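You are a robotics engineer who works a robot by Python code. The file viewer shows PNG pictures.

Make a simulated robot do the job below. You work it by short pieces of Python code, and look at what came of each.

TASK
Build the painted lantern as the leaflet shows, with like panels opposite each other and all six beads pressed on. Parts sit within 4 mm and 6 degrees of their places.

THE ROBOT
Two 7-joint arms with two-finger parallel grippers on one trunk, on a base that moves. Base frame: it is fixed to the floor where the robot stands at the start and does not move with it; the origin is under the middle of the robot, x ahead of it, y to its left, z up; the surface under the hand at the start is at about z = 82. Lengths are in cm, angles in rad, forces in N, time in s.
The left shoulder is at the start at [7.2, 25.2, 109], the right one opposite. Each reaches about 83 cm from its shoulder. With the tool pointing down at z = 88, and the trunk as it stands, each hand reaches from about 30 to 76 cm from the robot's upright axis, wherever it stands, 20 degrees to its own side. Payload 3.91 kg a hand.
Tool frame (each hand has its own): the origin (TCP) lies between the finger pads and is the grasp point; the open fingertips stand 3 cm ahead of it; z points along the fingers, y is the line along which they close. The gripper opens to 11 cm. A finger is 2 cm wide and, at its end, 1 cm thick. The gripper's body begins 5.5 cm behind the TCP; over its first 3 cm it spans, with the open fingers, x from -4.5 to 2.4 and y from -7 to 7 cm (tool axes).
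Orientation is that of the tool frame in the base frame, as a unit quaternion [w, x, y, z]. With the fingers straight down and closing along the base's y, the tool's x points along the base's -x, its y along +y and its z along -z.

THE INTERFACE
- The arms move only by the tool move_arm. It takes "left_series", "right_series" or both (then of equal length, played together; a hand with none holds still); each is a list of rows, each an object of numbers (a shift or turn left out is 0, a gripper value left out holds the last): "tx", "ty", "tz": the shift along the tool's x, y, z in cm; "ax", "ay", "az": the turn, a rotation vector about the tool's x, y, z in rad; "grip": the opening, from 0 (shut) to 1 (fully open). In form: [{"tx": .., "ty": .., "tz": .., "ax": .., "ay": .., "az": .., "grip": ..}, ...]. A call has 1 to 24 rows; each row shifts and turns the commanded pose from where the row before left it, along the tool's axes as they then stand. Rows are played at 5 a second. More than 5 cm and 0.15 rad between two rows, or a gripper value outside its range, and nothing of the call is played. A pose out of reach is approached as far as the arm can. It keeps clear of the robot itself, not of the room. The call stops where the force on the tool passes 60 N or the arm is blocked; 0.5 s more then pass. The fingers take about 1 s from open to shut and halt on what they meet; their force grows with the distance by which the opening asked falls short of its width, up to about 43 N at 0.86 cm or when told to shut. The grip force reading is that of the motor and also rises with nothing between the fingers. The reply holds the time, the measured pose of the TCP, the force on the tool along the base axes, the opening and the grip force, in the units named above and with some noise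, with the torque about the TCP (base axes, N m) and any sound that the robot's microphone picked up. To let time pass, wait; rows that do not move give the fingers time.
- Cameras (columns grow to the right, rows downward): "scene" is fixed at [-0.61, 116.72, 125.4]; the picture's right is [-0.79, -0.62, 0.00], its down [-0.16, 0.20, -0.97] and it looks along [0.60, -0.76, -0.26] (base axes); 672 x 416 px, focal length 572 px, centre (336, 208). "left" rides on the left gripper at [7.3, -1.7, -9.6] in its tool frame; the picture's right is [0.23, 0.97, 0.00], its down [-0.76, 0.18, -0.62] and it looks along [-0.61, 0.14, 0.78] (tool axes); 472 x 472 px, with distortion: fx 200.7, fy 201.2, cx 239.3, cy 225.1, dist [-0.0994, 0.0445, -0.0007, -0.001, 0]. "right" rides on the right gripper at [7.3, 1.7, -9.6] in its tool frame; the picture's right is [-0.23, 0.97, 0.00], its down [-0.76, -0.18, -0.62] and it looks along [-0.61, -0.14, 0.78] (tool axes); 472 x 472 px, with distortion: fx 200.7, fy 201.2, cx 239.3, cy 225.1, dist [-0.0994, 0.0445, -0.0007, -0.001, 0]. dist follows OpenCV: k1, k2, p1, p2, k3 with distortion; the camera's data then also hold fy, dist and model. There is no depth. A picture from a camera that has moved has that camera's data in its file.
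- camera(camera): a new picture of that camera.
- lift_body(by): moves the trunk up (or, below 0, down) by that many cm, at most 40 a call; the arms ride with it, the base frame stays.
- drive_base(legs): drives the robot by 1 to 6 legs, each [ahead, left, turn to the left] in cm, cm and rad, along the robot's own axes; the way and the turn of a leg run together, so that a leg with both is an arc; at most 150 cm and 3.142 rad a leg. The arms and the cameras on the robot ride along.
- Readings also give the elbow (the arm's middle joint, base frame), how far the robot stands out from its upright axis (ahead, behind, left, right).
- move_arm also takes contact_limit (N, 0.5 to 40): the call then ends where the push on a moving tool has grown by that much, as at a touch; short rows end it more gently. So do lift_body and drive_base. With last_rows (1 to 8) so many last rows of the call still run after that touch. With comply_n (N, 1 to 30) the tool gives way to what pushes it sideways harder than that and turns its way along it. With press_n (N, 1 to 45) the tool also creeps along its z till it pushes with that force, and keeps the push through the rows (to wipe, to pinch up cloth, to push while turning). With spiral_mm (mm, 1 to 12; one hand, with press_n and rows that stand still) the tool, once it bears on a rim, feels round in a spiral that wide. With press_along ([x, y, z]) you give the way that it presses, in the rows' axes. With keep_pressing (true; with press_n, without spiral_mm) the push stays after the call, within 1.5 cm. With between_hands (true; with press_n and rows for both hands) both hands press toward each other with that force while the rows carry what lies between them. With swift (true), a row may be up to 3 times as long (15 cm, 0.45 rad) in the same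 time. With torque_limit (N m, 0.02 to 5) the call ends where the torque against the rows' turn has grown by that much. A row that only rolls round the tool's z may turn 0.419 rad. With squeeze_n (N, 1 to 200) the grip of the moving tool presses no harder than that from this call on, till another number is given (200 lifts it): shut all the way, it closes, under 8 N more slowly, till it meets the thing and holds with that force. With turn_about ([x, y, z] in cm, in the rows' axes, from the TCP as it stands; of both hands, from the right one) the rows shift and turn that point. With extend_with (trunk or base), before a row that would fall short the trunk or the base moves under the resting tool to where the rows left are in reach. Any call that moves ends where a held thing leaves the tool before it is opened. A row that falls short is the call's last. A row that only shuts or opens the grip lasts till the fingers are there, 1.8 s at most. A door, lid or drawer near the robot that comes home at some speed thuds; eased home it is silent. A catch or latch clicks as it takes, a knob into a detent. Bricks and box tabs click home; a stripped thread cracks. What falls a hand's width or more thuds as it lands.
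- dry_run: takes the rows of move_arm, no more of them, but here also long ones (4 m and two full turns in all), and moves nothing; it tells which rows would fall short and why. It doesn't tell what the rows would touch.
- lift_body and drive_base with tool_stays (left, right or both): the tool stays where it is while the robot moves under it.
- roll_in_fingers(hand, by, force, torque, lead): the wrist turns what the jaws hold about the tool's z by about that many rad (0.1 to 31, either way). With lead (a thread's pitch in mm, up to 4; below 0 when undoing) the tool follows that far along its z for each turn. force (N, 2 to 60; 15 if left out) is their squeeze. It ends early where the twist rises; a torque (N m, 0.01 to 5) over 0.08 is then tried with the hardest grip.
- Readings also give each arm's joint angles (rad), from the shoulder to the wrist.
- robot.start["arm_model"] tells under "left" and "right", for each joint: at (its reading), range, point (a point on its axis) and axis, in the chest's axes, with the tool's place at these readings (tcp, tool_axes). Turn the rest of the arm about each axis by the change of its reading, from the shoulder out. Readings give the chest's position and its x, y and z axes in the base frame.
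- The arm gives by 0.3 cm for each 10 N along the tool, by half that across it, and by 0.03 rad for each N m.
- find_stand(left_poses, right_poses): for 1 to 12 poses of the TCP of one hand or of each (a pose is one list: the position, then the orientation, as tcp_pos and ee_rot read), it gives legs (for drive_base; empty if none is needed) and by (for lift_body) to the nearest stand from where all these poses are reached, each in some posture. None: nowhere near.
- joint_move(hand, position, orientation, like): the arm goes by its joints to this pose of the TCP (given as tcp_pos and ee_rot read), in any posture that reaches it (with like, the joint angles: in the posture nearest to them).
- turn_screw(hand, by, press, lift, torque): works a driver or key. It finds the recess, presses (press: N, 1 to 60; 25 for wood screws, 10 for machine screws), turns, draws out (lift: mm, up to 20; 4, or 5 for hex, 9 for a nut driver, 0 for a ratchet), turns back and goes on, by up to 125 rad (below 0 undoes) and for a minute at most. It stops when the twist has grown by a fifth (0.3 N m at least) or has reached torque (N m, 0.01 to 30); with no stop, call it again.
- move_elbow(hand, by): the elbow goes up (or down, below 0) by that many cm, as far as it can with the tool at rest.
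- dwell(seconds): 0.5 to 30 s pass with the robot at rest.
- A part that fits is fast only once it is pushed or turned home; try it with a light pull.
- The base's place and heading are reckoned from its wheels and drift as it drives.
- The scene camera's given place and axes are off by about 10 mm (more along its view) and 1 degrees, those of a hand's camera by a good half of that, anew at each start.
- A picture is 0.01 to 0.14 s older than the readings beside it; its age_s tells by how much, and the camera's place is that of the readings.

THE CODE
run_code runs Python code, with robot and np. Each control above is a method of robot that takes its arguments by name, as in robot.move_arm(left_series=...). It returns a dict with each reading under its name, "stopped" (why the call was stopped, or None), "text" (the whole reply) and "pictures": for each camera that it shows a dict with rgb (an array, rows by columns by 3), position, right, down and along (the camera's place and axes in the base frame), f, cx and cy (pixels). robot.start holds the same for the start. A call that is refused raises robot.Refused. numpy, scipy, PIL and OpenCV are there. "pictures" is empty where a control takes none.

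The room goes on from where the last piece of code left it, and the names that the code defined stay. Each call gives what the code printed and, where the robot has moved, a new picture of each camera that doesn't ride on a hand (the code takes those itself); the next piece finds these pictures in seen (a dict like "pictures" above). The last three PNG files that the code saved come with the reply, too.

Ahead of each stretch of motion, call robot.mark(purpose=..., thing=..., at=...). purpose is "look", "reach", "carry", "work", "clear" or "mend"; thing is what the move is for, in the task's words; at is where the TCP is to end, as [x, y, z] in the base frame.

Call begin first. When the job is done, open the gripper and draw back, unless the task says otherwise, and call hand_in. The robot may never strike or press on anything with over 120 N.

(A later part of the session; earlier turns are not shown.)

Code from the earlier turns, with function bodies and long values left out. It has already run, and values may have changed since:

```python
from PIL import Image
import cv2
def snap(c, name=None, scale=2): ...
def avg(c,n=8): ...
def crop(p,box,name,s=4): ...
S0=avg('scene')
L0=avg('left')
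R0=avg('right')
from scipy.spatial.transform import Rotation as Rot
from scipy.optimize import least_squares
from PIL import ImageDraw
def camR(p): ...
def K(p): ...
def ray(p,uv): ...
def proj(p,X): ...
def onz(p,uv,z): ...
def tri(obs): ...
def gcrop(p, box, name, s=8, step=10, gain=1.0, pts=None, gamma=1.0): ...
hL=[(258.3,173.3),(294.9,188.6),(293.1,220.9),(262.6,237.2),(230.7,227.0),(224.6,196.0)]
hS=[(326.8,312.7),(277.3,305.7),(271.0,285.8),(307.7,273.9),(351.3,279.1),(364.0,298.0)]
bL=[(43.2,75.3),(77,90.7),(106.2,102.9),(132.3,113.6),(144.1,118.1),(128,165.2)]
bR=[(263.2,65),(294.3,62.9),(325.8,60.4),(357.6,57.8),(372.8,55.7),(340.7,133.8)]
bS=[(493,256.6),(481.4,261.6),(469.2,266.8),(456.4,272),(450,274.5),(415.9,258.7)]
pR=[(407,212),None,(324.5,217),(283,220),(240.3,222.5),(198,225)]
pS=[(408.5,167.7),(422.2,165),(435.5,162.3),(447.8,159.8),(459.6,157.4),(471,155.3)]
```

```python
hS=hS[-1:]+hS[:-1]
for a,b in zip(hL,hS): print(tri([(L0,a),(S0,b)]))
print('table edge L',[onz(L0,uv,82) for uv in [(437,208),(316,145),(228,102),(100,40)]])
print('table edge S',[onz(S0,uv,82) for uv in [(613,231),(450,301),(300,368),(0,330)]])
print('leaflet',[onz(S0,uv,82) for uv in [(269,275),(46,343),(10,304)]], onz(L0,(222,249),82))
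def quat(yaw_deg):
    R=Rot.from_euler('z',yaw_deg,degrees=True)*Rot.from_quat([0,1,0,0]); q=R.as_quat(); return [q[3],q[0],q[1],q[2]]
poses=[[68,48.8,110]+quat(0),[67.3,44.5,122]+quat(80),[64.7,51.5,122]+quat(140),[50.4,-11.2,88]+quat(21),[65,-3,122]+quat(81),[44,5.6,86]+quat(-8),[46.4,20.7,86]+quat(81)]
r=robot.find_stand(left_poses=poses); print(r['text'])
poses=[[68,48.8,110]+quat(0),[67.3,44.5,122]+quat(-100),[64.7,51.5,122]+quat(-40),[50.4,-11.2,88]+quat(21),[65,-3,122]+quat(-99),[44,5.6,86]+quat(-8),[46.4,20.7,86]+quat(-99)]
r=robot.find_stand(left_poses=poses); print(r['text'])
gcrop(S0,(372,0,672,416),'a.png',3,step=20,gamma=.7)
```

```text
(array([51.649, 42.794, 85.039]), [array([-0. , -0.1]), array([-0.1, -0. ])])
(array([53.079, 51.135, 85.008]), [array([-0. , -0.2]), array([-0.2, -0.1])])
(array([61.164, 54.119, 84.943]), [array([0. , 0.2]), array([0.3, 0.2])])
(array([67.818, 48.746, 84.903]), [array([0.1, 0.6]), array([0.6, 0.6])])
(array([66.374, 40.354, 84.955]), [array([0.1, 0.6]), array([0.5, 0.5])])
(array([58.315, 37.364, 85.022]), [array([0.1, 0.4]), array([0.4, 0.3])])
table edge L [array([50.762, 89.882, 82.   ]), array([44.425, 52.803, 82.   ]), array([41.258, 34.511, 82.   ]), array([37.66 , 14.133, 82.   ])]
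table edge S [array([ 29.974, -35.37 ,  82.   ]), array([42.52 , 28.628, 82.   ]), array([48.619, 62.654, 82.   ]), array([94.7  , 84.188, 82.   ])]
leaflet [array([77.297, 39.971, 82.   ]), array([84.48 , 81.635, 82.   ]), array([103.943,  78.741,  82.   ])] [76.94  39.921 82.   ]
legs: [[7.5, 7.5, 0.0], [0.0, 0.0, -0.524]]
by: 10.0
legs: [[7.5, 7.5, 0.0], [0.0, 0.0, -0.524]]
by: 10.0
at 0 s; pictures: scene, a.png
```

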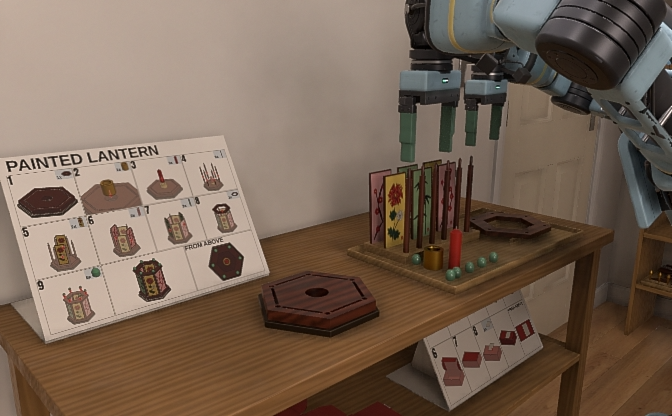

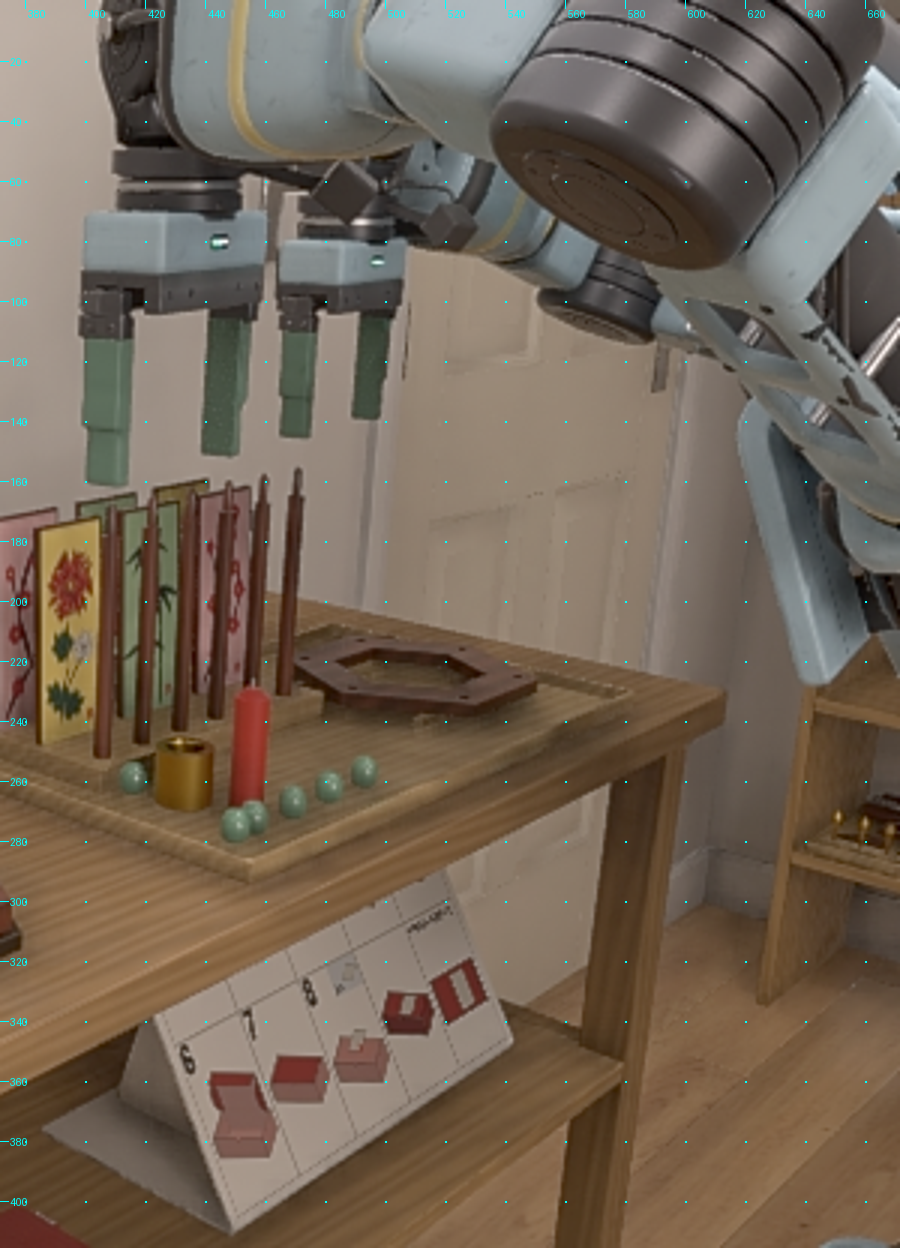

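```python
def q2R(q): return Rot.from_quat([q[1],q[2],q[3],q[0]]).as_matrix()
st=robot.start
TL0=(np.array(st['left_tcp_pos']),q2R(st['left_ee_rot'])); TR0=(np.array(st['right_tcp_pos']),q2R(st['right_ee_rot']))
def tips(T,w=11):
    P=np.array([[x,s*(w/2+t),3] for s in(-1,1) for x in(-1,1) for t in (0,1)]); return T[0]+P@T[1].T
gcrop(L0,(110,160,350,280),'a.png',6,pts=proj(L0,tips(TL0)),gamma=.7)
gcrop(R0,(120,150,360,270),'b.png',6,pts=proj(R0,tips(TR0)),gamma=.7)
gcrop(S0,(390,120,510,170),'c.png',12,pts=np.r_[proj(S0,tips(TL0)),proj(S0,tips(TR0))],gamma=.7)
print(TL0[1].T@(L0['position']-TL0[0]), TL0[1].T@camR(L0))
print(st['left_ee_rot'],st['left_tcp_pos'])
```

```text
[ 7.203 -1.626 -9.61 ] [[ 0.227 -0.762 -0.607]
 [ 0.974  0.178  0.141]
 [ 0.001 -0.623  0.782]]
[0.0, -0.001, 1.0, 0.0] [43.74, 37.08, 112.27]
at 0 s; pictures: a.png, b.png, c.png
```

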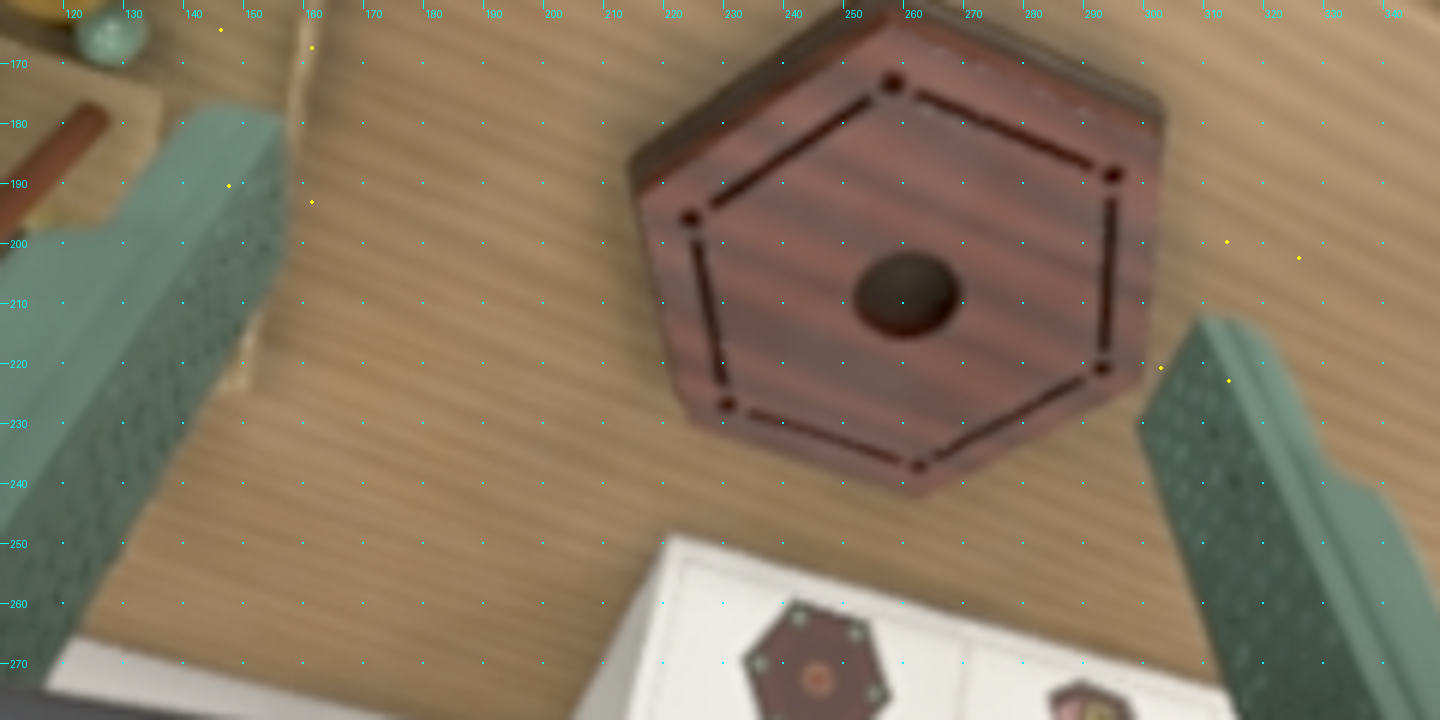

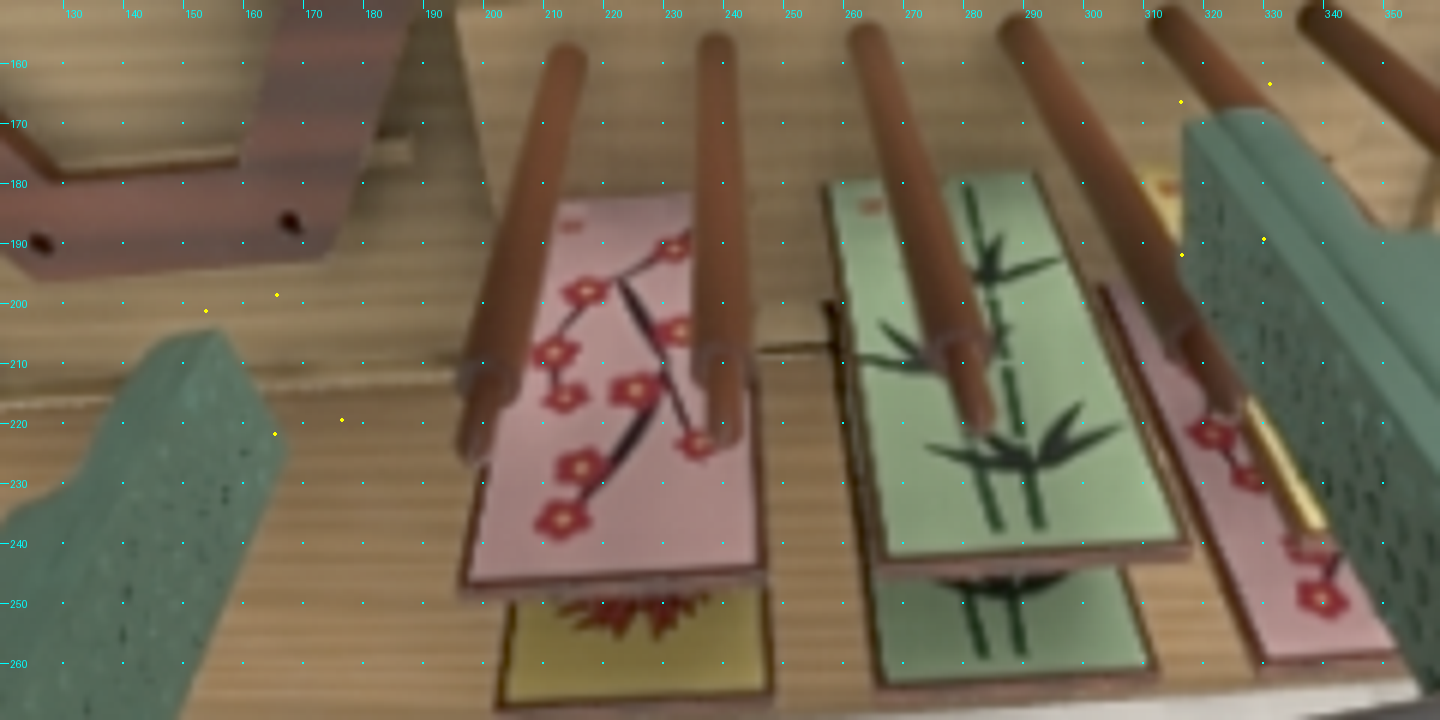

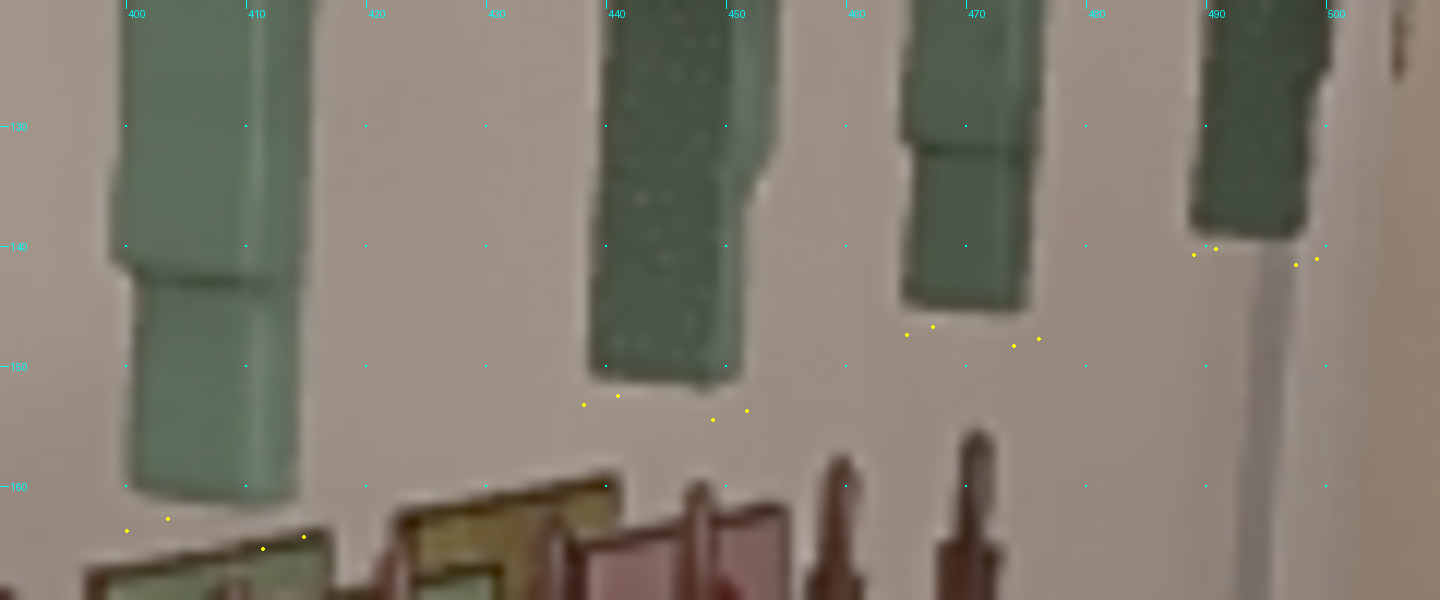

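```python
for i in range(4):
    r=robot.camera(camera='left'); p=r['pictures']['left']; print(list(r.keys()),p['position'],p['right'].tolist(),p['along'].tolist())
print(TR0[1].T@(R0['position']-TR0[0]), TR0[1].T@camR(R0))
r=robot.dry_run(left_series=[{'tx':-24,'ty':11.7,'tz':2}]); print(r.keys()); print(r['text'])
import inspect
print([a for a in dir(robot) if not a.startswith('_')])
```

```text
['stopped', 'text', 'taken', 'pictures'] [ 36.54  35.44 121.88] [-0.229, 0.9734, -0.0006] [0.6067, 0.1422, -0.7821]
['stopped', 'text', 'taken', 'pictures'] [ 36.54  35.44 121.88] [-0.229, 0.9734, -0.0006] [0.6067, 0.1422, -0.7821]
['stopped', 'text', 'taken', 'pictures'] [ 36.54  35.44 121.88] [-0.229, 0.9734, -0.0006] [0.6067, 0.1422, -0.7821]
['stopped', 'text', 'taken', 'pictures'] [ 36.54  35.44 121.88] [-0.229, 0.9734, -0.0006] [0.6067, 0.1422, -0.7821]
[ 7.22   1.61  -9.814] [[-0.229 -0.762 -0.606]
 [ 0.974 -0.179 -0.142]
 [-0.001 -0.623  0.782]]
dict_keys(['stopped', 'text', 'left hand would fall short', 'pictures'])
left hand would fall short: row 1 (row 1: joint 2 at its end (1 is at the shoulder); short by 5.0 cm and 0.0 rad; no clear posture reaches the last pose from here; it does with the base 10.0 cm ahead and 0.0 to the left; it does with the tool turned by [0.367, -0.367, 0.0] rad about the base axes; with extend_with the robot looks for a place from which the rows are in reach)
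['Refused', 'start']
at 0 s; pictures: scene
```

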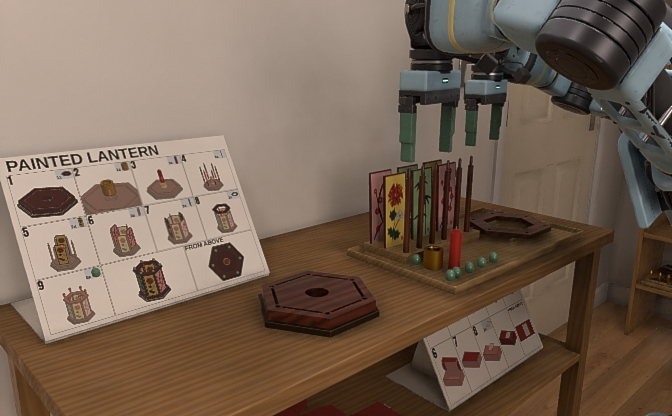

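```python
for u in (60,100,140,180,220,260,300,360):
    print(u,[onz(L0,(u,0),z)[:2].round(0) for z in (0,20,40,60)])
print('shelf edge', onz(S0,(580,356),50),onz(S0,(580,356),55),onz(S0,(580,356),45))
AM=robot.start['arm_model']['left']
def fk(q,AM=AM):
    R=np.eye(3);t=np.zeros(3);pts=[]
    for i in range(7):
        a=np.array(AM['axis'][i]);p=np.array(AM['point'][i])
        pts.append(R@p+t)
        Ri=Rot.from_rotvec(a/np.linalg.norm(a)*(q[i]-AM['at'][i])).as_matrix()
        t=t+R@(p-Ri@p);R=R@Ri
    return R@np.array(AM['tcp'])+t, R@np.array(AM['tool_axes']).T, np.array(pts)
print(fk(AM['at'])[:2])
gcrop(L0,(0,0,472,160),'a.png',3,step=20,gamma=.8)
```

```text
60 [array([ 33., -41.]), array([ 33., -29.]), array([ 34., -16.]), array([35., -4.])]
100 [array([ 28., -26.]), array([ 29., -16.]), array([31., -6.]), array([32.,  4.])]
140 [array([ 23., -10.]), array([26., -3.]), array([28.,  5.]), array([30., 12.])]
180 [array([19.,  6.]), array([22., 11.]), array([25., 15.]), array([28., 20.])]
220 [array([15., 22.]), array([19., 24.]), array([22., 26.]), array([26., 29.])]
260 [array([11., 38.]), array([15., 38.]), array([20., 37.]), array([24., 37.])]
300 [array([ 8., 55.]), array([12., 52.]), array([17., 49.]), array([22., 45.])]
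360 [array([ 2., 79.]), array([ 8., 72.]), array([14., 65.]), array([19., 58.])]
shelf edge [ 32.034 -26.379  50.   ] [ 29.869 -16.89   55.   ] [ 34.198 -35.869  45.   ]
(array([31.82, 37.05, 21.31]), array([[-0.862, -0.001,  0.507],
       [-0.001,  1.   ,  0.   ],
       [-0.507, -0.   , -0.862]]))
at 0 s; pictures: a.png
```

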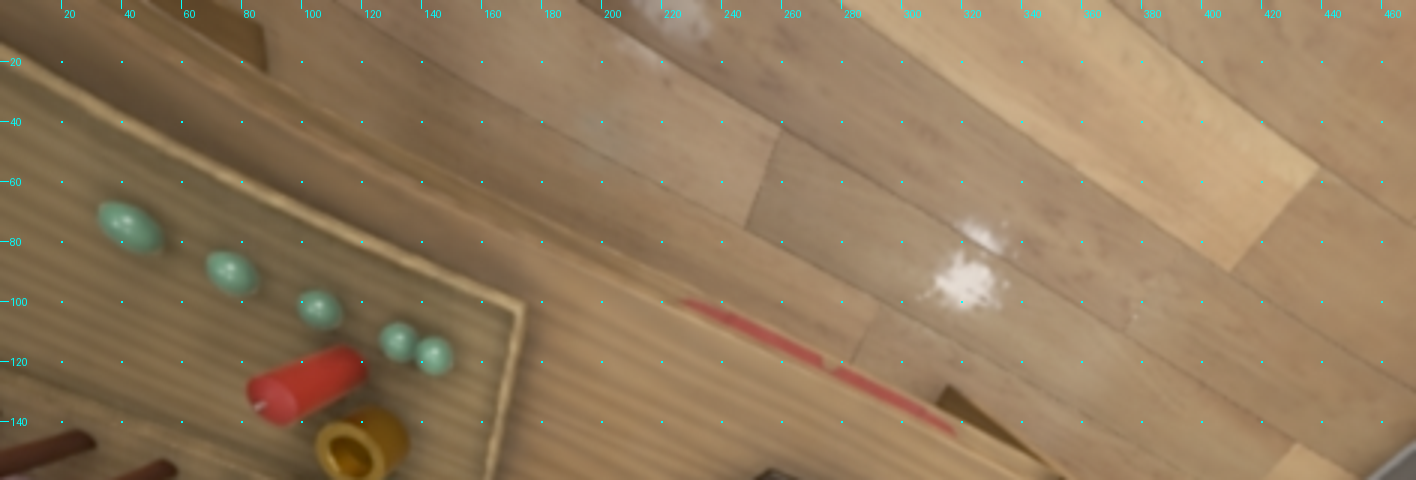

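```python
robot.mark(purpose='reach',thing='brass cup (take a stand from which tray and lantern base are in reach)',at=[43.7,37,122.3])
r=robot.lift_body(by=10); print(r['text'])
L1=avg('left');R1=avg('right');S1=avg('scene'); rd1=r
print(L1['position'],L1['right'],L1['along'])
crop(L1,(0,0,472,300),'a.png',2.5);crop(R1,(0,0,472,300),'b.png',2.5)
```

```text
t: 1.8
left_tcp_pos: [43.95, 37.04, 122.09]
left_ee_rot: [-0.002, 0.001, 1.0, -0.001]
left_wrist_force: [0.1, 0.0, 0.9]
left_ft_torque: [0.03, 0.0, -0.03]
left_gripper_width: 10.98
left_grip_force: 0.0
left_joint angles: [-0.026, 2.293, 0.56, 1.719, 2.239, -1.543, 0.476]
left_elbow: [15.5, 49.15, 139.97]
right_tcp_pos: [50.88, 0.21, 119.54]
right_ee_rot: [-0.002, 0.0, 1.0, 0.0]
right_wrist_force: [0.2, 0.5, 0.7]
right_ft_torque: [0.02, 0.01, 0.0]
right_gripper_width: 10.99
right_grip_force: 0.1
right_joint angles: [2.126, 0.08, -1.279, 1.21, -1.477, 1.93, -1.963]
right_elbow: [37.24, -25.1, 127.26]
trunk travel left (down, up): [-45.4, 6.0]
robot x, y, heading: [0.11, -0.09, 0.002]
stands out: [55.8, 28.0, 57.2, 32.4]
chest position: [2.67, -0.02, 120.41]
chest axes: [[0.9394, -0.0001, -0.3428], [0.0001, 1.0, -0.0001], [0.3428, 0.0001, 0.9394]]
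[ 36.47  35.46 131.74] [-0.229  0.973 -0.   ] [ 0.603  0.141 -0.785]
at 2 s; pictures: scene, a.png, b.png
```

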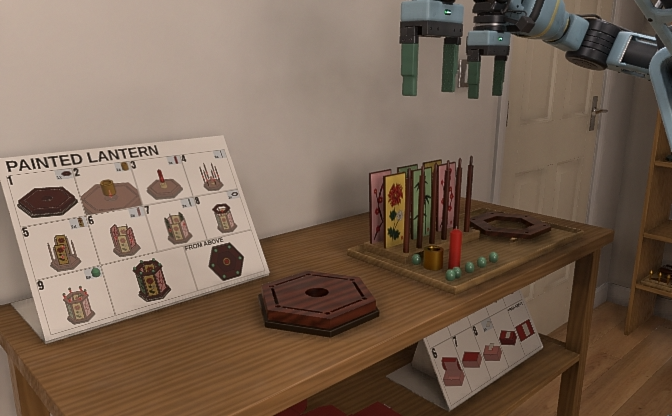

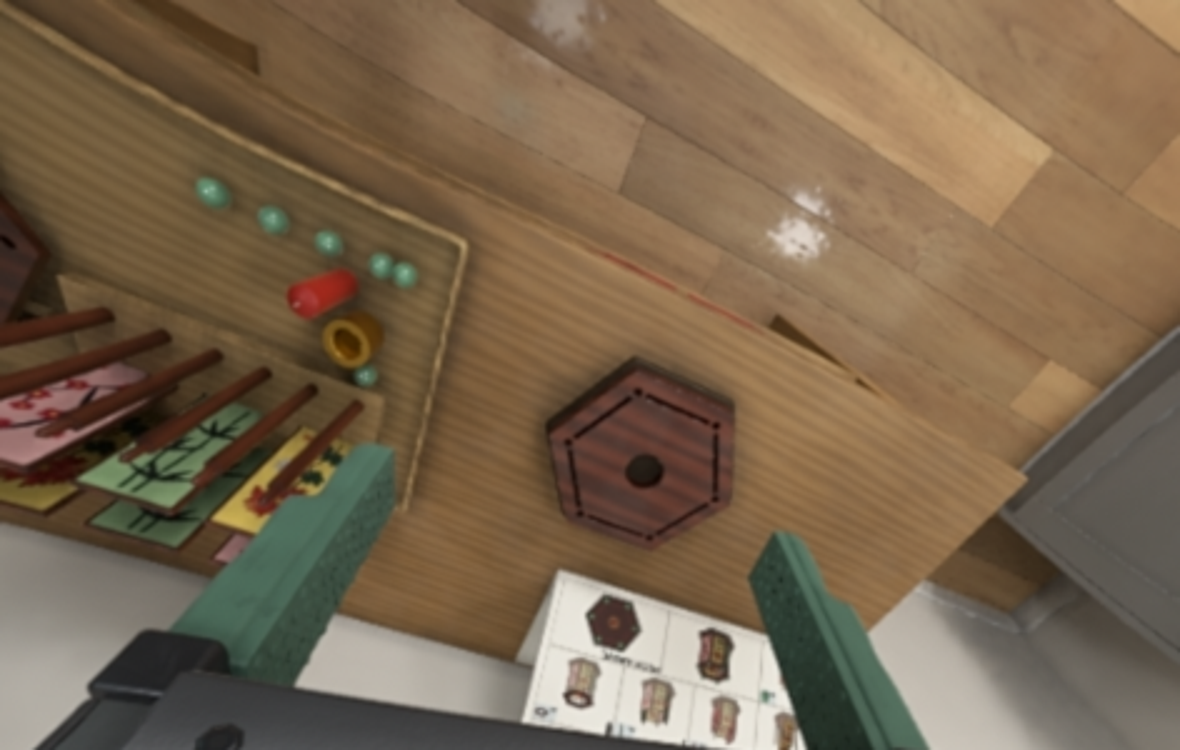

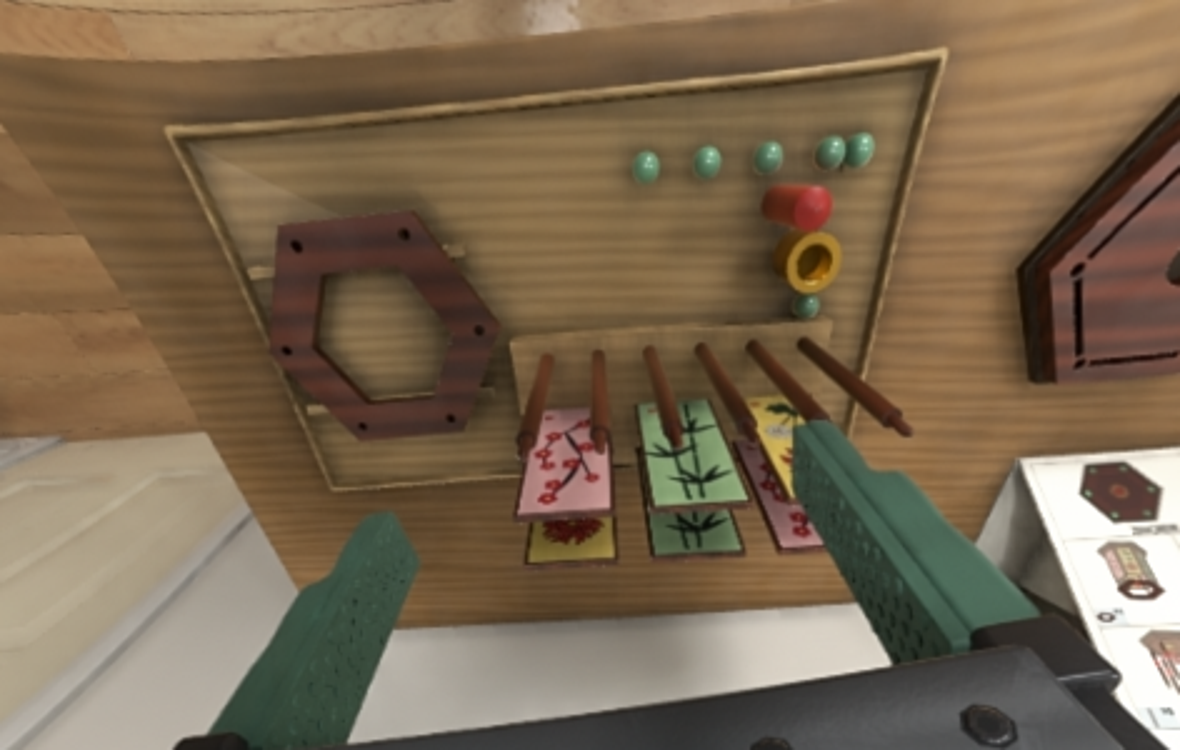

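```python
lo=np.array(AM['range'])[:,0];hi=np.array(AM['range'])[:,1]
def Ryaw(y): return (Rot.from_euler('z',y,degrees=True)*Rot.from_quat([0,1,0,0])).as_matrix()
cp=np.array(rd1['chest position']);cR=np.array(rd1['chest axes']).T
q0=np.array(rd1['left_joint angles'])
def ik(P,Rw,cp,cR,q0):
    p=cR.T@(np.array(P)-cp);R=cR.T@Rw
    def f(q):
        a,b,_=fk(q); m=np.minimum(q-lo,hi-q)
        return np.r_[a-p,20*Rot.from_matrix(b@R.T).as_rotvec(),0.3*np.maximum(0,.6-m)**2,0.003*(q-q0)]
    s=least_squares(f,np.clip(q0,lo+.01,hi-.01),bounds=(lo,hi),max_nfev=40); q=s.x
    return q,np.linalg.norm(s.fun[:6]),np.minimum(q-lo,hi-q).min()
T=[([68,48.8,111],0),([68,48.8,99],0),([67.3,44.5,121],80),([64.7,51.5,121],140),([64.7,51.5,121],-40),([50.4,-11.2,88],21),([50.4,-11.2,110],21),([66,-4,121],81),([44,5.6,86],-8),([46.4,20.7,86],81),([46.4,20.7,86],-99),([46.4,20.7,100],0)]
import time;t0=time.time()
for sx,sy,sh in [(7.5,7.5,-30),(8,8,-20),(9,10,-15),(10,12,-20),(6,12,-30)]:
    Rz=Rot.from_euler('z',sh,degrees=True).as_matrix();c=Rz@cp+[sx,sy,0];R=Rz@cR
    print(sx,sy,sh,'shoulder',c+R@[2,25.2,0])
    for P,y in T:
        qq=q0.copy()
        q,e,m=ik(P,Ryaw(y),c,R,qq); print('  ',P,y,q.round(2),round(e,2),round(m,2),(c+R@fk(q)[2][3]).round(0))
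print(time.time()-t0)
```

```text
7.5 7.5 -30 shoulder [ 24.031  27.031 119.722]
   [68, 48.8, 111] 0 [ 0.73  1.98 -0.53  1.54  1.96 -1.48  0.29] 0.0 0.53 [ 38.  55. 132.]
   [68, 48.8, 99] 0 [ 0.68  1.89 -0.73  1.59  1.88 -1.2   0.32] 0.0 0.68 [ 40.  55. 128.]
   [67.3, 44.5, 121] 80 [ 0.56  2.15 -0.26  1.5   2.14 -1.6   1.72] 0.0 0.41 [ 37.  52. 138.]
   [64.7, 51.5, 121] 140 [ 0.75  2.19 -0.51  1.47  2.14 -1.6   2.59] 0.0 0.37 [ 34.  53. 138.]
   [64.7, 51.5, 121] -40 [ 0.76  2.18 -0.5   1.47  2.12 -1.62 -0.54] 0.0 0.39 [ 34.  54. 137.]
   [50.4, -11.2, 88] 21 [-1.15  2.57  1.14  1.91  1.46 -0.97  2.24] 7.16 0.0 [ 57.  26. 121.]
   [50.4, -11.2, 110] 21 [-1.    2.57  1.57  1.88  1.76 -1.45  2.2 ] 5.16 0.0 [ 57.  26. 126.]
   [66, -4, 121] 81 [-0.84  2.57  1.57  1.36  1.84 -1.76  2.76] 2.19 0.0 [ 56.  27. 131.]
   [44, 5.6, 86] -8 [-1.07  2.54  0.85  2.26  1.24 -1.01  2.09] 0.0 0.03 [ 57.  27. 122.]
   [46.4, 20.7, 86] 81 [-0.55  2.57 -0.02  2.32  1.61 -0.31  3.  ] 3.9 0.0 [ 54.  31. 135.]
   [46.4, 20.7, 86] -99 [-0.72  2.13  0.32  2.45  1.05 -0.87  0.26] 0.0 0.07 [ 53.  42. 126.]
   [46.4, 20.7, 100] 0 [-0.02  2.28  0.09  2.51  1.8  -0.86  1.53] 1.7 0.0 [ 46.  43. 139.]
8 8 -20 shoulder [ 20.889  30.105 119.722]
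   [68, 48.8, 111] 0 [ 0.02  1.98  0.21  1.46  1.97 -1.48  0.33] 0.0 0.53 [ 38.  56. 132.]
   [68, 48.8, 99] 0 [-0.24  1.89  0.25  1.51  1.87 -1.24  0.37] 0.0 0.68 [ 40.  57. 127.]
   [67.3, 44.5, 121] 80 [ 0.07  2.16  0.27  1.41  2.14 -1.6   1.76] 0.0 0.4 [ 38.  53. 137.]
   [64.7, 51.5, 121] 140 [ 0.3   2.18 -0.06  1.4   2.19 -1.56  2.62] 0.0 0.38 [ 34.  54. 138.]
   [64.7, 51.5, 121] -40 [ 0.3   2.14 -0.01  1.4   2.14 -1.6  -0.5 ] 0.0 0.41 [ 34.  55. 137.]
   [50.4, -11.2, 88] 21 [-1.15  2.57  1.17  1.97  1.43 -0.83  2.15] 13.42 0.0 [ 54.  35. 121.]
   [50.4, -11.2, 110] 21 [-1.02  2.57  1.57  1.96  1.73 -1.23  2.11] 11.25 0.0 [ 53.  35. 125.]
   [66, -4, 121] 81 [-0.85  2.57  1.57  1.52  1.85 -1.48  2.74] 8.69 0.0 [ 52.  35. 130.]
   [44, 5.6, 86] -8 [-1.15  2.57  1.01  2.18  1.29 -1.03  1.87] 2.88 0.0 [ 54.  35. 120.]
   [46.4, 20.7, 86] 81 [-0.7   2.57  0.32  2.23  1.58 -0.54  3.  ] 2.99 0.0 [ 51.  38. 131.]
   [46.4, 20.7, 86] -99 [-0.9   2.32  0.61  2.33  1.19 -0.9   0.15] 0.0 0.19 [ 51.  44. 125.]
   [46.4, 20.7, 100] 0 [-0.55  2.15  0.79  2.46  1.65 -1.18  1.66] 0.0 0.05 [ 46.  49. 130.]
9 10 -15 shoulder [ 19.913  33.144 119.722]
   [68, 48.8, 111] 0 [-0.24  2.06  0.48  1.47  1.99 -1.46  0.39] 0.0 0.51 [ 39.  58. 132.]
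   [68, 48.8, 99] 0 [-0.49  2.01  0.48  1.52  1.91 -1.2   0.42] 0.0 0.55 [ 40.  58. 128.]
   [67.3, 44.5, 121] 80 [-0.14  2.21  0.53  1.4   2.13 -1.61  1.82] 0.0 0.36 [ 38.  55. 137.]
   [64.7, 51.5, 121] 140 [ 0.11  2.23  0.15  1.42  2.22 -1.54  2.68] 0.0 0.32 [ 34.  56. 139.]
   [64.7, 51.5, 121] -40 [ 0.08  2.16  0.26  1.42  2.14 -1.6  -0.42] 0.0 0.4 [ 35.  57. 137.]
   [50.4, -11.2, 88] 21 [-1.15  2.57  1.18  2.02  1.4  -0.75  2.12] 17.94 0.0 [ 52.  41. 121.]
   [50.4, -11.2, 110] 21 [-1.04  2.57  1.57  2.01  1.69 -1.09  2.08] 15.6 0.0 [ 52.  41. 125.]
   [66, -4, 121] 81 [-0.86  2.57  1.57  1.62  1.84 -1.31  2.75] 12.91 0.0 [ 51.  41. 130.]
   [44, 5.6, 86] -8 [-1.15  2.57  1.05  2.19  1.3  -0.95  1.78] 6.59 0.0 [ 52.  41. 120.]
   [46.4, 20.7, 86] 81 [-1.15  2.31  0.97  2.2   1.35 -1.07  3.  ] 2.41 0.0 [ 49.  49. 120.]
   [46.4, 20.7, 86] -99 [-1.    2.45  0.77  2.26  1.25 -0.96  0.14] 0.0 0.11 [ 51.  45. 123.]
   [46.4, 20.7, 100] 0 [-0.77  2.29  1.04  2.39  1.65 -1.24  1.7 ] 0.0 0.13 [ 47.  50. 129.]
10 12 -20 shoulder [ 22.889  34.105 119.722]
   [68, 48.8, 111] 0 [ 0.06  1.96  0.23  1.62  1.94 -1.48  0.48] 0.0 0.53 [ 39.  61. 132.]
   [68, 48.8, 99] 0 [-0.19  1.88  0.24  1.67  1.82 -1.23  0.52] 0.0 0.68 [ 41.  61. 128.]
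   [67.3, 44.5, 121] 80 [ 0.13  2.22  0.22  1.55  2.21 -1.54  1.86] 0.0 0.34 [ 39.  56. 139.]
   [64.7, 51.5, 121] 140 [ 0.36  2.25 -0.11  1.57  2.25 -1.5   2.72] 0.0 0.28 [ 34.  58. 140.]
   [64.7, 51.5, 121] -40 [ 0.37  2.14 -0.    1.57  2.14 -1.59 -0.35] 0.0 0.42 [ 35.  59. 138.]
   [50.4, -11.2, 88] 21 [-1.15  2.57  1.18  2.01  1.41 -0.77  2.19] 16.65 0.0 [ 56.  39. 121.]
   [50.4, -11.2, 110] 21 [-1.04  2.57  1.57  1.99  1.7  -1.13  2.15] 14.36 0.0 [ 56.  39. 125.]
   [66, -4, 121] 81 [-0.86  2.57  1.57  1.6   1.85 -1.39  2.81] 10.97 0.0 [ 54.  39. 130.]
   [44, 5.6, 86] -8 [-1.15  2.57  1.04  2.2   1.29 -0.96  1.89] 6.0 0.0 [ 56.  39. 120.]
   [46.4, 20.7, 86] 81 [-0.79  2.57  0.49  2.2   1.63 -0.64  3.  ] 4.18 0.0 [ 54.  41. 129.]
   [46.4, 20.7, 86] -99 [-0.99  2.43  0.73  2.33  1.18 -0.96  0.29] 0.0 0.13 [ 55.  44. 124.]
   [46.4, 20.7, 100] 0 [-0.73  2.26  1.01  2.46  1.63 -1.23  1.83] 0.0 0.05 [ 51.  49. 129.]
6 12 -30 shoulder [ 22.531  31.531 119.722]
   [68, 48.8, 111] 0 [ 0.57  1.92 -0.29  1.56  1.91 -1.51  0.41] 0.0 0.49 [ 39.  59. 131.]
   [68, 48.8, 99] 0 [ 0.41  1.87 -0.44  1.61  1.88 -1.19  0.43] 0.0 0.7 [ 41.  58. 128.]
   [67.3, 44.5, 121] 80 [ 0.4   2.14 -0.08  1.51  2.14 -1.59  1.82] 0.0 0.42 [ 38.  55. 138.]
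   [64.7, 51.5, 121] 140 [ 0.61  2.22 -0.4   1.5   2.2  -1.55  2.68] 0.0 0.33 [ 34.  56. 139.]
   [64.7, 51.5, 121] -40 [ 0.65  2.16 -0.36  1.5   2.13 -1.6  -0.43] 0.0 0.4 [ 34.  57. 137.]
   [50.4, -11.2, 88] 21 [-1.15  2.57  1.16  1.86  1.48 -0.89  2.19] 10.27 0.0 [ 56.  31. 121.]
   [50.4, -11.2, 110] 21 [-1.03  2.57  1.57  1.83  1.73 -1.35  2.16] 8.23 0.0 [ 55.  31. 125.]
   [66, -4, 121] 81 [-0.86  2.57  1.57  1.37  1.81 -1.63  2.76] 5.51 0.0 [ 54.  31. 130.]
   [44, 5.6, 86] -8 [-1.15  2.57  1.    2.13  1.32 -1.07  1.98] 0.61 0.0 [ 56.  31. 120.]
   [46.4, 20.7, 86] 81 [-0.62  2.57  0.16  2.24  1.69 -0.42  3.  ] 3.63 0.0 [ 53.  34. 133.]
   [46.4, 20.7, 86] -99 [-0.84  2.24  0.51  2.36  1.16 -0.88  0.27] 0.0 0.15 [ 53.  43. 125.]
   [46.4, 20.7, 100] 0 [-0.37  2.1   0.57  2.49  1.65 -1.13  1.75] 0.0 0.02 [ 49.  49. 132.]
2.5755374431610107
at 2 s; pictures: none, as the robot has not moved
```

```python
T=[([68,48.8,111],0),([68,48.8,99],0),([61,54,111],0),([53,51,111],0),([67.3,44.5,121],-100),([64.7,51.5,121],-40),([57.3,52.6,121],-160),([52.4,47,121],-100),([50.4,-11.2,88],-39),([50.4,-11.2,110],-39),([66,-4,121],-99),([66,-4,99],-99),([44,5.6,86],-8),([46.4,20.7,86],-99),([48,15,100],-8),([55.7,-5.4,111],-8)]
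qB=np.array([2.1,0.7,-2.0,1.7,1.9,-1.5,0.5])
res=[]
t0=time.time()
for br,qq in (('A',q0),('B',qB)):
  for sx,sy,sh in [(8,0,-20),(8,0,-30),(5,0,-40),(4,4,-45),(8,-6,-20),(10,0,-10),(11,8,-10),(12,16,-10),(8,8,-20),(10,16,-20),(7.5,7.5,-30),(7,16,-30)]:
    Rz=Rot.from_euler('z',sh,degrees=True).as_matrix();c=Rz@cp+[sx,sy,0];R=Rz@cR
    o=[ik(P,Ryaw(y),c,R,qq) for P,y in T]
    print(br,sx,sy,sh,' '.join('%5.2f'%(m if e<.05 else -e) for q,e,m in o))
print(time.time()-t0)
```

```text
A 8 0 -20  0.49  0.72  0.52  0.48  0.35  0.41  0.25  0.36 -7.45 -5.41 -3.47 -1.67  0.05  0.13  0.08 -1.26
A 8 0 -30  0.52  0.64  0.46  0.28  0.40  0.37  0.21  0.22 -2.01  0.00  0.11  0.15  0.09  0.03 -1.22  0.18
A 5 0 -40  0.48  0.30  0.34  0.13  0.35  0.34  0.13  0.10  0.10  0.25  0.30  0.34  0.03  0.03 -1.61  0.33
A 4 4 -45  0.42  0.48  0.25  0.05  0.32  0.27  0.15  0.04  0.11  0.25  0.31  0.35  0.06  0.02 -1.69  0.35
A 8 -6 -20  0.48  0.72  0.48  0.48  0.37  0.38  0.08  0.35 -3.16 -1.07  0.00  0.05  0.13  0.15  0.05  0.11
A 10 0 -10  0.47  0.48  0.50  0.53  0.28  0.38  0.22  0.41 -12.99 -10.79 -9.09 -7.73 -1.96  0.20  0.17 -6.88
A 11 8 -10  0.45  0.49  0.54  0.51  0.34  0.39  0.29  0.42 -19.25 -16.83 -14.15 -13.18 -7.63  0.08  0.07 -12.64
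A 12 16 -10  0.38  0.42  0.56  0.35  0.30  0.38  0.29  0.42 -25.78 -23.13 -19.60 -19.02 -13.61 -2.51 -3.48 -18.64
A 8 8 -20  0.53  0.68  0.54  0.50  0.32  0.41  0.39  0.38 -13.42 -11.25 -8.69 -7.20 -2.88  0.19  0.19 -7.03
A 10 16 -20  0.55  0.61  0.54  0.31  0.36  0.42  0.38  0.41 -19.81 -17.40 -13.75 -12.65 -8.74  0.03  0.03 -12.86
A 7.5 7.5 -30  0.53  0.68  0.47  0.33  0.41  0.39  0.31  0.27 -7.16 -5.16 -2.19 -0.26  0.03  0.07  0.04 -0.66
A 7 16 -30  0.49  0.39  0.51  0.33  0.40  0.41  0.35  0.34 -13.37 -11.24 -7.99 -6.35 -3.39  0.19  0.22 -6.78
B 8 0 -20  0.21  0.52  0.20  0.31  0.01 -0.88  0.25  0.36  0.71  0.54  0.35  0.61  0.22  0.13  0.08  0.54
B 8 0 -30  0.22  0.48  0.35  0.28  0.38  0.36  0.21  0.22  0.61  0.54  0.33  0.63  0.09  0.03 -1.22  0.53
B 5 0 -40  0.36  0.51  0.35  0.13  0.36  0.34  0.13  0.10  0.52  0.48  0.27  0.59  0.03  0.03 -1.61  0.45
B 4 4 -45  0.41  0.49  0.25  0.05  0.33  0.28  0.15  0.04  0.57  0.52  0.26  0.61  0.06  0.02 -1.69  0.45
B 8 -6 -20  0.21  0.52  0.17  0.27  0.00 -0.17  0.08  0.35  0.61  0.53  0.36  0.63  0.13  0.15  0.05  0.51
B 10 0 -10  0.35  0.57  0.22  0.19  0.19  0.12 -0.69  0.41  0.51  0.52  0.34  0.57  0.31  0.20  0.17  0.53
B 11 8 -10  0.37  0.59  0.23  0.19  0.22  0.13  0.00 -0.47  0.27  0.28  0.26  0.41  0.47  0.24  0.26  0.44
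B 12 16 -10  0.41  0.59  0.28  0.20  0.27  0.17  0.04  0.07 -0.37 -0.15 -1.58  0.08  0.49  0.34  0.41  0.18
B 8 8 -20  0.25  0.53  0.18  0.31  0.08  0.00  0.39  0.37  0.50  0.50  0.34  0.58  0.40  0.19  0.19  0.53
B 10 16 -20  0.28  0.55  0.17  0.29  0.13  0.00  0.30  0.38  0.23  0.24  0.21  0.40  0.58  0.25  0.30  0.42
B 7.5 7.5 -30  0.20  0.48  0.33  0.34  0.27  0.35  0.31  0.27  0.71  0.55  0.34  0.62  0.25  0.07  0.04  0.52
B 7 16 -30  0.15  0.48  0.24  0.33 -0.05  0.38  0.34  0.34  0.49  0.49  0.32  0.59  0.49  0.19  0.22  0.53
15.804096221923828
at 2 s; pictures: none, as the robot has not moved
```

```python
T=[([68,48.8,111],0),([61,54,111],0),([53,51,111],0),([67.3,44.5,121],-100),([64.7,51.5,121],-40),([57.3,52.6,121],20),([52.4,47,121],-100),([50.4,-11.2,88],-39),([50.4,-11.2,110],-39),([66,-4,121],-99),([66,-4,99],-99),([46.4,20.7,86],-99),([48,15,100],-8)]
hi_s=hi.copy(); hi[1]=1.45
for sx,sy,sh in [(11,8,-10),(11,12,-10),(12,12,-12),(13,12,-10),(11,8,-5),(12,8,0),(12,4,0),(11,14,-14),(12,18,-18),(13,16,-15),(14,10,-6)]:
  for up in (0,5):
    Rz=Rot.from_euler('z',sh,degrees=True).as_matrix();c=Rz@(cp+np.array([-.3,0,1])*up)+[sx,sy,0];R=Rz@cR@Rot.from_euler('y',-up*1.04,degrees=True).as_matrix()
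    o=[ik(P,Ryaw(y),c,R,qB) for P,y in T]
    print(up,sx,sy,sh,' '.join('%5.2f'%(m if e<.05 else -e) for q,e,m in o))
    if (sx,sy)==(12,12):
        for (P,y),(q,e,m) in zip(T,o): print('      ',P,y,q.round(2),(c+R@fk(q)[2][3]).round(0))
hi=hi_s
```

```text
0 11 8 -10  0.31  0.03 -3.20  0.22  0.13  0.00 -0.47  0.27  0.28  0.26  0.41  0.24  0.26
5 11 8 -10  0.32  0.06 -2.62  0.34  0.27  0.04  0.00  0.24  0.28  0.28  0.36  0.38  0.32
0 11 12 -10  0.35  0.08 -1.65  0.25  0.16  0.01  0.01  0.13  0.14 -0.07  0.25  0.30  0.34
5 11 12 -10  0.37  0.11 -1.08  0.37  0.30  0.09  0.06  0.09  0.14  0.04  0.18  0.44  0.40
0 12 12 -12  0.26  0.00 -3.65  0.21  0.10 -0.43 -0.27  0.18  0.19  0.18  0.34  0.24  0.28
       [68, 48.8, 111] 0 [ 2.57  1.19 -2.12  1.59  1.8  -1.63  0.55] [ 40.  62. 127.]
       [61, 54, 111] 0 [ 2.88  1.45 -2.3   1.8   1.72 -1.76  0.53] [ 34.  67. 124.]
       [53, 51, 111] 0 [ 2.97  1.45 -2.35  2.04  1.8  -1.88  0.77] [ 33.  67. 124.]
       [67.3, 44.5, 121] -100 [ 2.7   1.05 -2.05  1.51  1.92 -1.8  -1.12] [ 42.  60. 132.]
       [64.7, 51.5, 121] -40 [ 2.75  1.22 -2.03  1.54  1.84 -1.9  -0.18] [ 38.  63. 129.]
       [57.3, 52.6, 121] 20 [ 2.97  1.41 -2.11  1.81  1.85 -2.01  0.98] [ 34.  66. 126.]
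       [52.4, 47, 121] -100 [ 2.97  1.42 -2.03  2.05  1.99 -2.01 -0.85] [ 33.  66. 126.]
       [50.4, -11.2, 88] -39 [ 1.61 -0.22 -1.59  1.19  1.27 -1.51  0.94] [ 49.  20. 110.]
       [50.4, -11.2, 110] -39 [ 2.2  -0.21 -1.62  1.23  1.87 -1.56  0.96] [ 50.  20. 128.]
       [66, -4, 121] -99 [ 2.41 -0.22 -1.93  0.61  2.21 -1.72 -0.73] [ 48.  20. 134.]
       [66, -4, 99] -99 [ 1.93 -0.06 -1.65  0.96  1.62 -1.51 -0.5 ] [ 53.  24. 120.]
       [46.4, 20.7, 86] -99 [ 1.81  0.71 -1.99  2.27  1.17 -1.26  0.13] [ 52.  49. 115.]
       [48, 15, 100] -8 [ 2.19  0.56 -1.87  2.24  1.66 -1.31  1.71] [ 53.  44. 127.]
5 12 12 -12  0.28  0.00 -3.08  0.34  0.23  0.00  0.00  0.15  0.19  0.21  0.29  0.38  0.34
       [68, 48.8, 111] 0 [ 2.37  1.17 -2.15  1.56  1.78 -1.5   0.54] [ 40.  62. 131.]
       [61, 54, 111] 0 [ 2.55  1.45 -2.2   1.79  1.67 -1.63  0.52] [ 33.  67. 128.]
       [53, 51, 111] 0 [ 2.92  1.45 -2.57  2.05  1.72 -1.71  0.75] [ 32.  67. 129.]
       [67.3, 44.5, 121] -100 [ 2.55  1.05 -2.13  1.54  1.9  -1.67 -1.13] [ 41.  60. 136.]
       [64.7, 51.5, 121] -40 [ 2.64  1.22 -2.16  1.58  1.82 -1.76 -0.19] [ 37.  64. 134.]
       [57.3, 52.6, 121] 20 [ 2.74  1.45 -2.09  1.85  1.78 -1.91  0.97] [ 32.  67. 129.]
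       [52.4, 47, 121] -100 [ 2.96  1.45 -2.27  2.1   1.89 -1.88 -0.88] [ 31.  67. 130.]
       [50.4, -11.2, 88] -39 [ 1.4  -0.26 -1.57  1.02  1.16 -1.45  0.83] [ 46.  19. 112.]
       [50.4, -11.2, 110] -39 [ 1.97 -0.21 -1.62  1.21  1.72 -1.55  0.94] [ 49.  20. 129.]
       [66, -4, 121] -99 [ 2.2  -0.19 -1.84  0.65  2.06 -1.66 -0.7 ] [ 48.  21. 136.]
       [66, -4, 99] -99 [ 1.71 -0.11 -1.59  0.82  1.49 -1.48 -0.58] [ 51.  23. 121.]
       [46.4, 20.7, 86] -99 [ 1.6   0.68 -2.    2.13  1.08 -1.21  0.07] [ 50.  49. 117.]
       [48, 15, 100] -8 [ 2.07  0.5  -2.03  2.17  1.56 -1.17  1.69] [ 52.  43. 131.]
0 13 12 -10  0.30  0.02 -2.80  0.22  0.13  0.00  0.00  0.14  0.15  0.14  0.30  0.24  0.28
5 13 12 -10  0.32  0.04 -2.24  0.36  0.26  0.03  0.02  0.10  0.14  0.17  0.24  0.38  0.35
0 11 8 -5  0.43  0.20  0.00  0.28  0.22  0.09  0.06  0.16  0.17  0.05  0.25  0.31  0.34
5 11 8 -5  0.48  0.23  0.01  0.36  0.34  0.20  0.14  0.13  0.17  0.08  0.19  0.45  0.40
0 12 8 0  0.41  0.33  0.13  0.30  0.27  0.17  0.14  0.06  0.06 -0.96  0.11  0.35  0.38
5 12 8 0  0.53  0.35  0.16  0.36  0.37  0.31  0.27  0.02  0.06 -0.75  0.02  0.49  0.45
0 12 4 0  0.43  0.30  0.08  0.30  0.25  0.15  0.10  0.19  0.20  0.12  0.27  0.31  0.32
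5 12 4 0  0.52  0.32  0.11  0.37  0.35  0.29  0.21  0.17  0.20  0.14  0.22  0.45  0.38
0 11 14 -14  0.26  0.00 -3.57  0.21  0.10 -0.48  0.00  0.16  0.17  0.09  0.31  0.27  0.32
5 11 14 -14  0.28  0.00 -3.01  0.34  0.22  0.00  0.00  0.11  0.16  0.12  0.24  0.41  0.39
0 12 18 -18  0.17 -2.06 -4.66  0.17  0.04 -2.12 -0.48  0.10  0.12 -0.11  0.29  0.27  0.33
5 12 18 -18  0.19 -1.48 -4.13  0.32  0.13 -1.34 -0.57  0.03  0.11  0.06  0.21  0.41  0.40
0 13 16 -15  0.20 -1.28 -4.24  0.19  0.06 -1.37 -0.22  0.11  0.12  0.11  0.29  0.25  0.30
5 13 16 -15  0.23 -0.70 -3.70  0.33  0.16 -0.71 -0.28  0.06  0.11  0.14  0.23  0.38  0.37
0 14 10 -6  0.37  0.10 -1.43  0.25  0.17  0.03  0.02  0.12  0.13  0.13  0.27  0.24  0.27
5 14 10 -6  0.38  0.12 -0.86  0.38  0.31  0.10  0.07  0.10  0.13  0.16  0.22  0.38  0.33
at 2 s; pictures: none, as the robot has not moved
```

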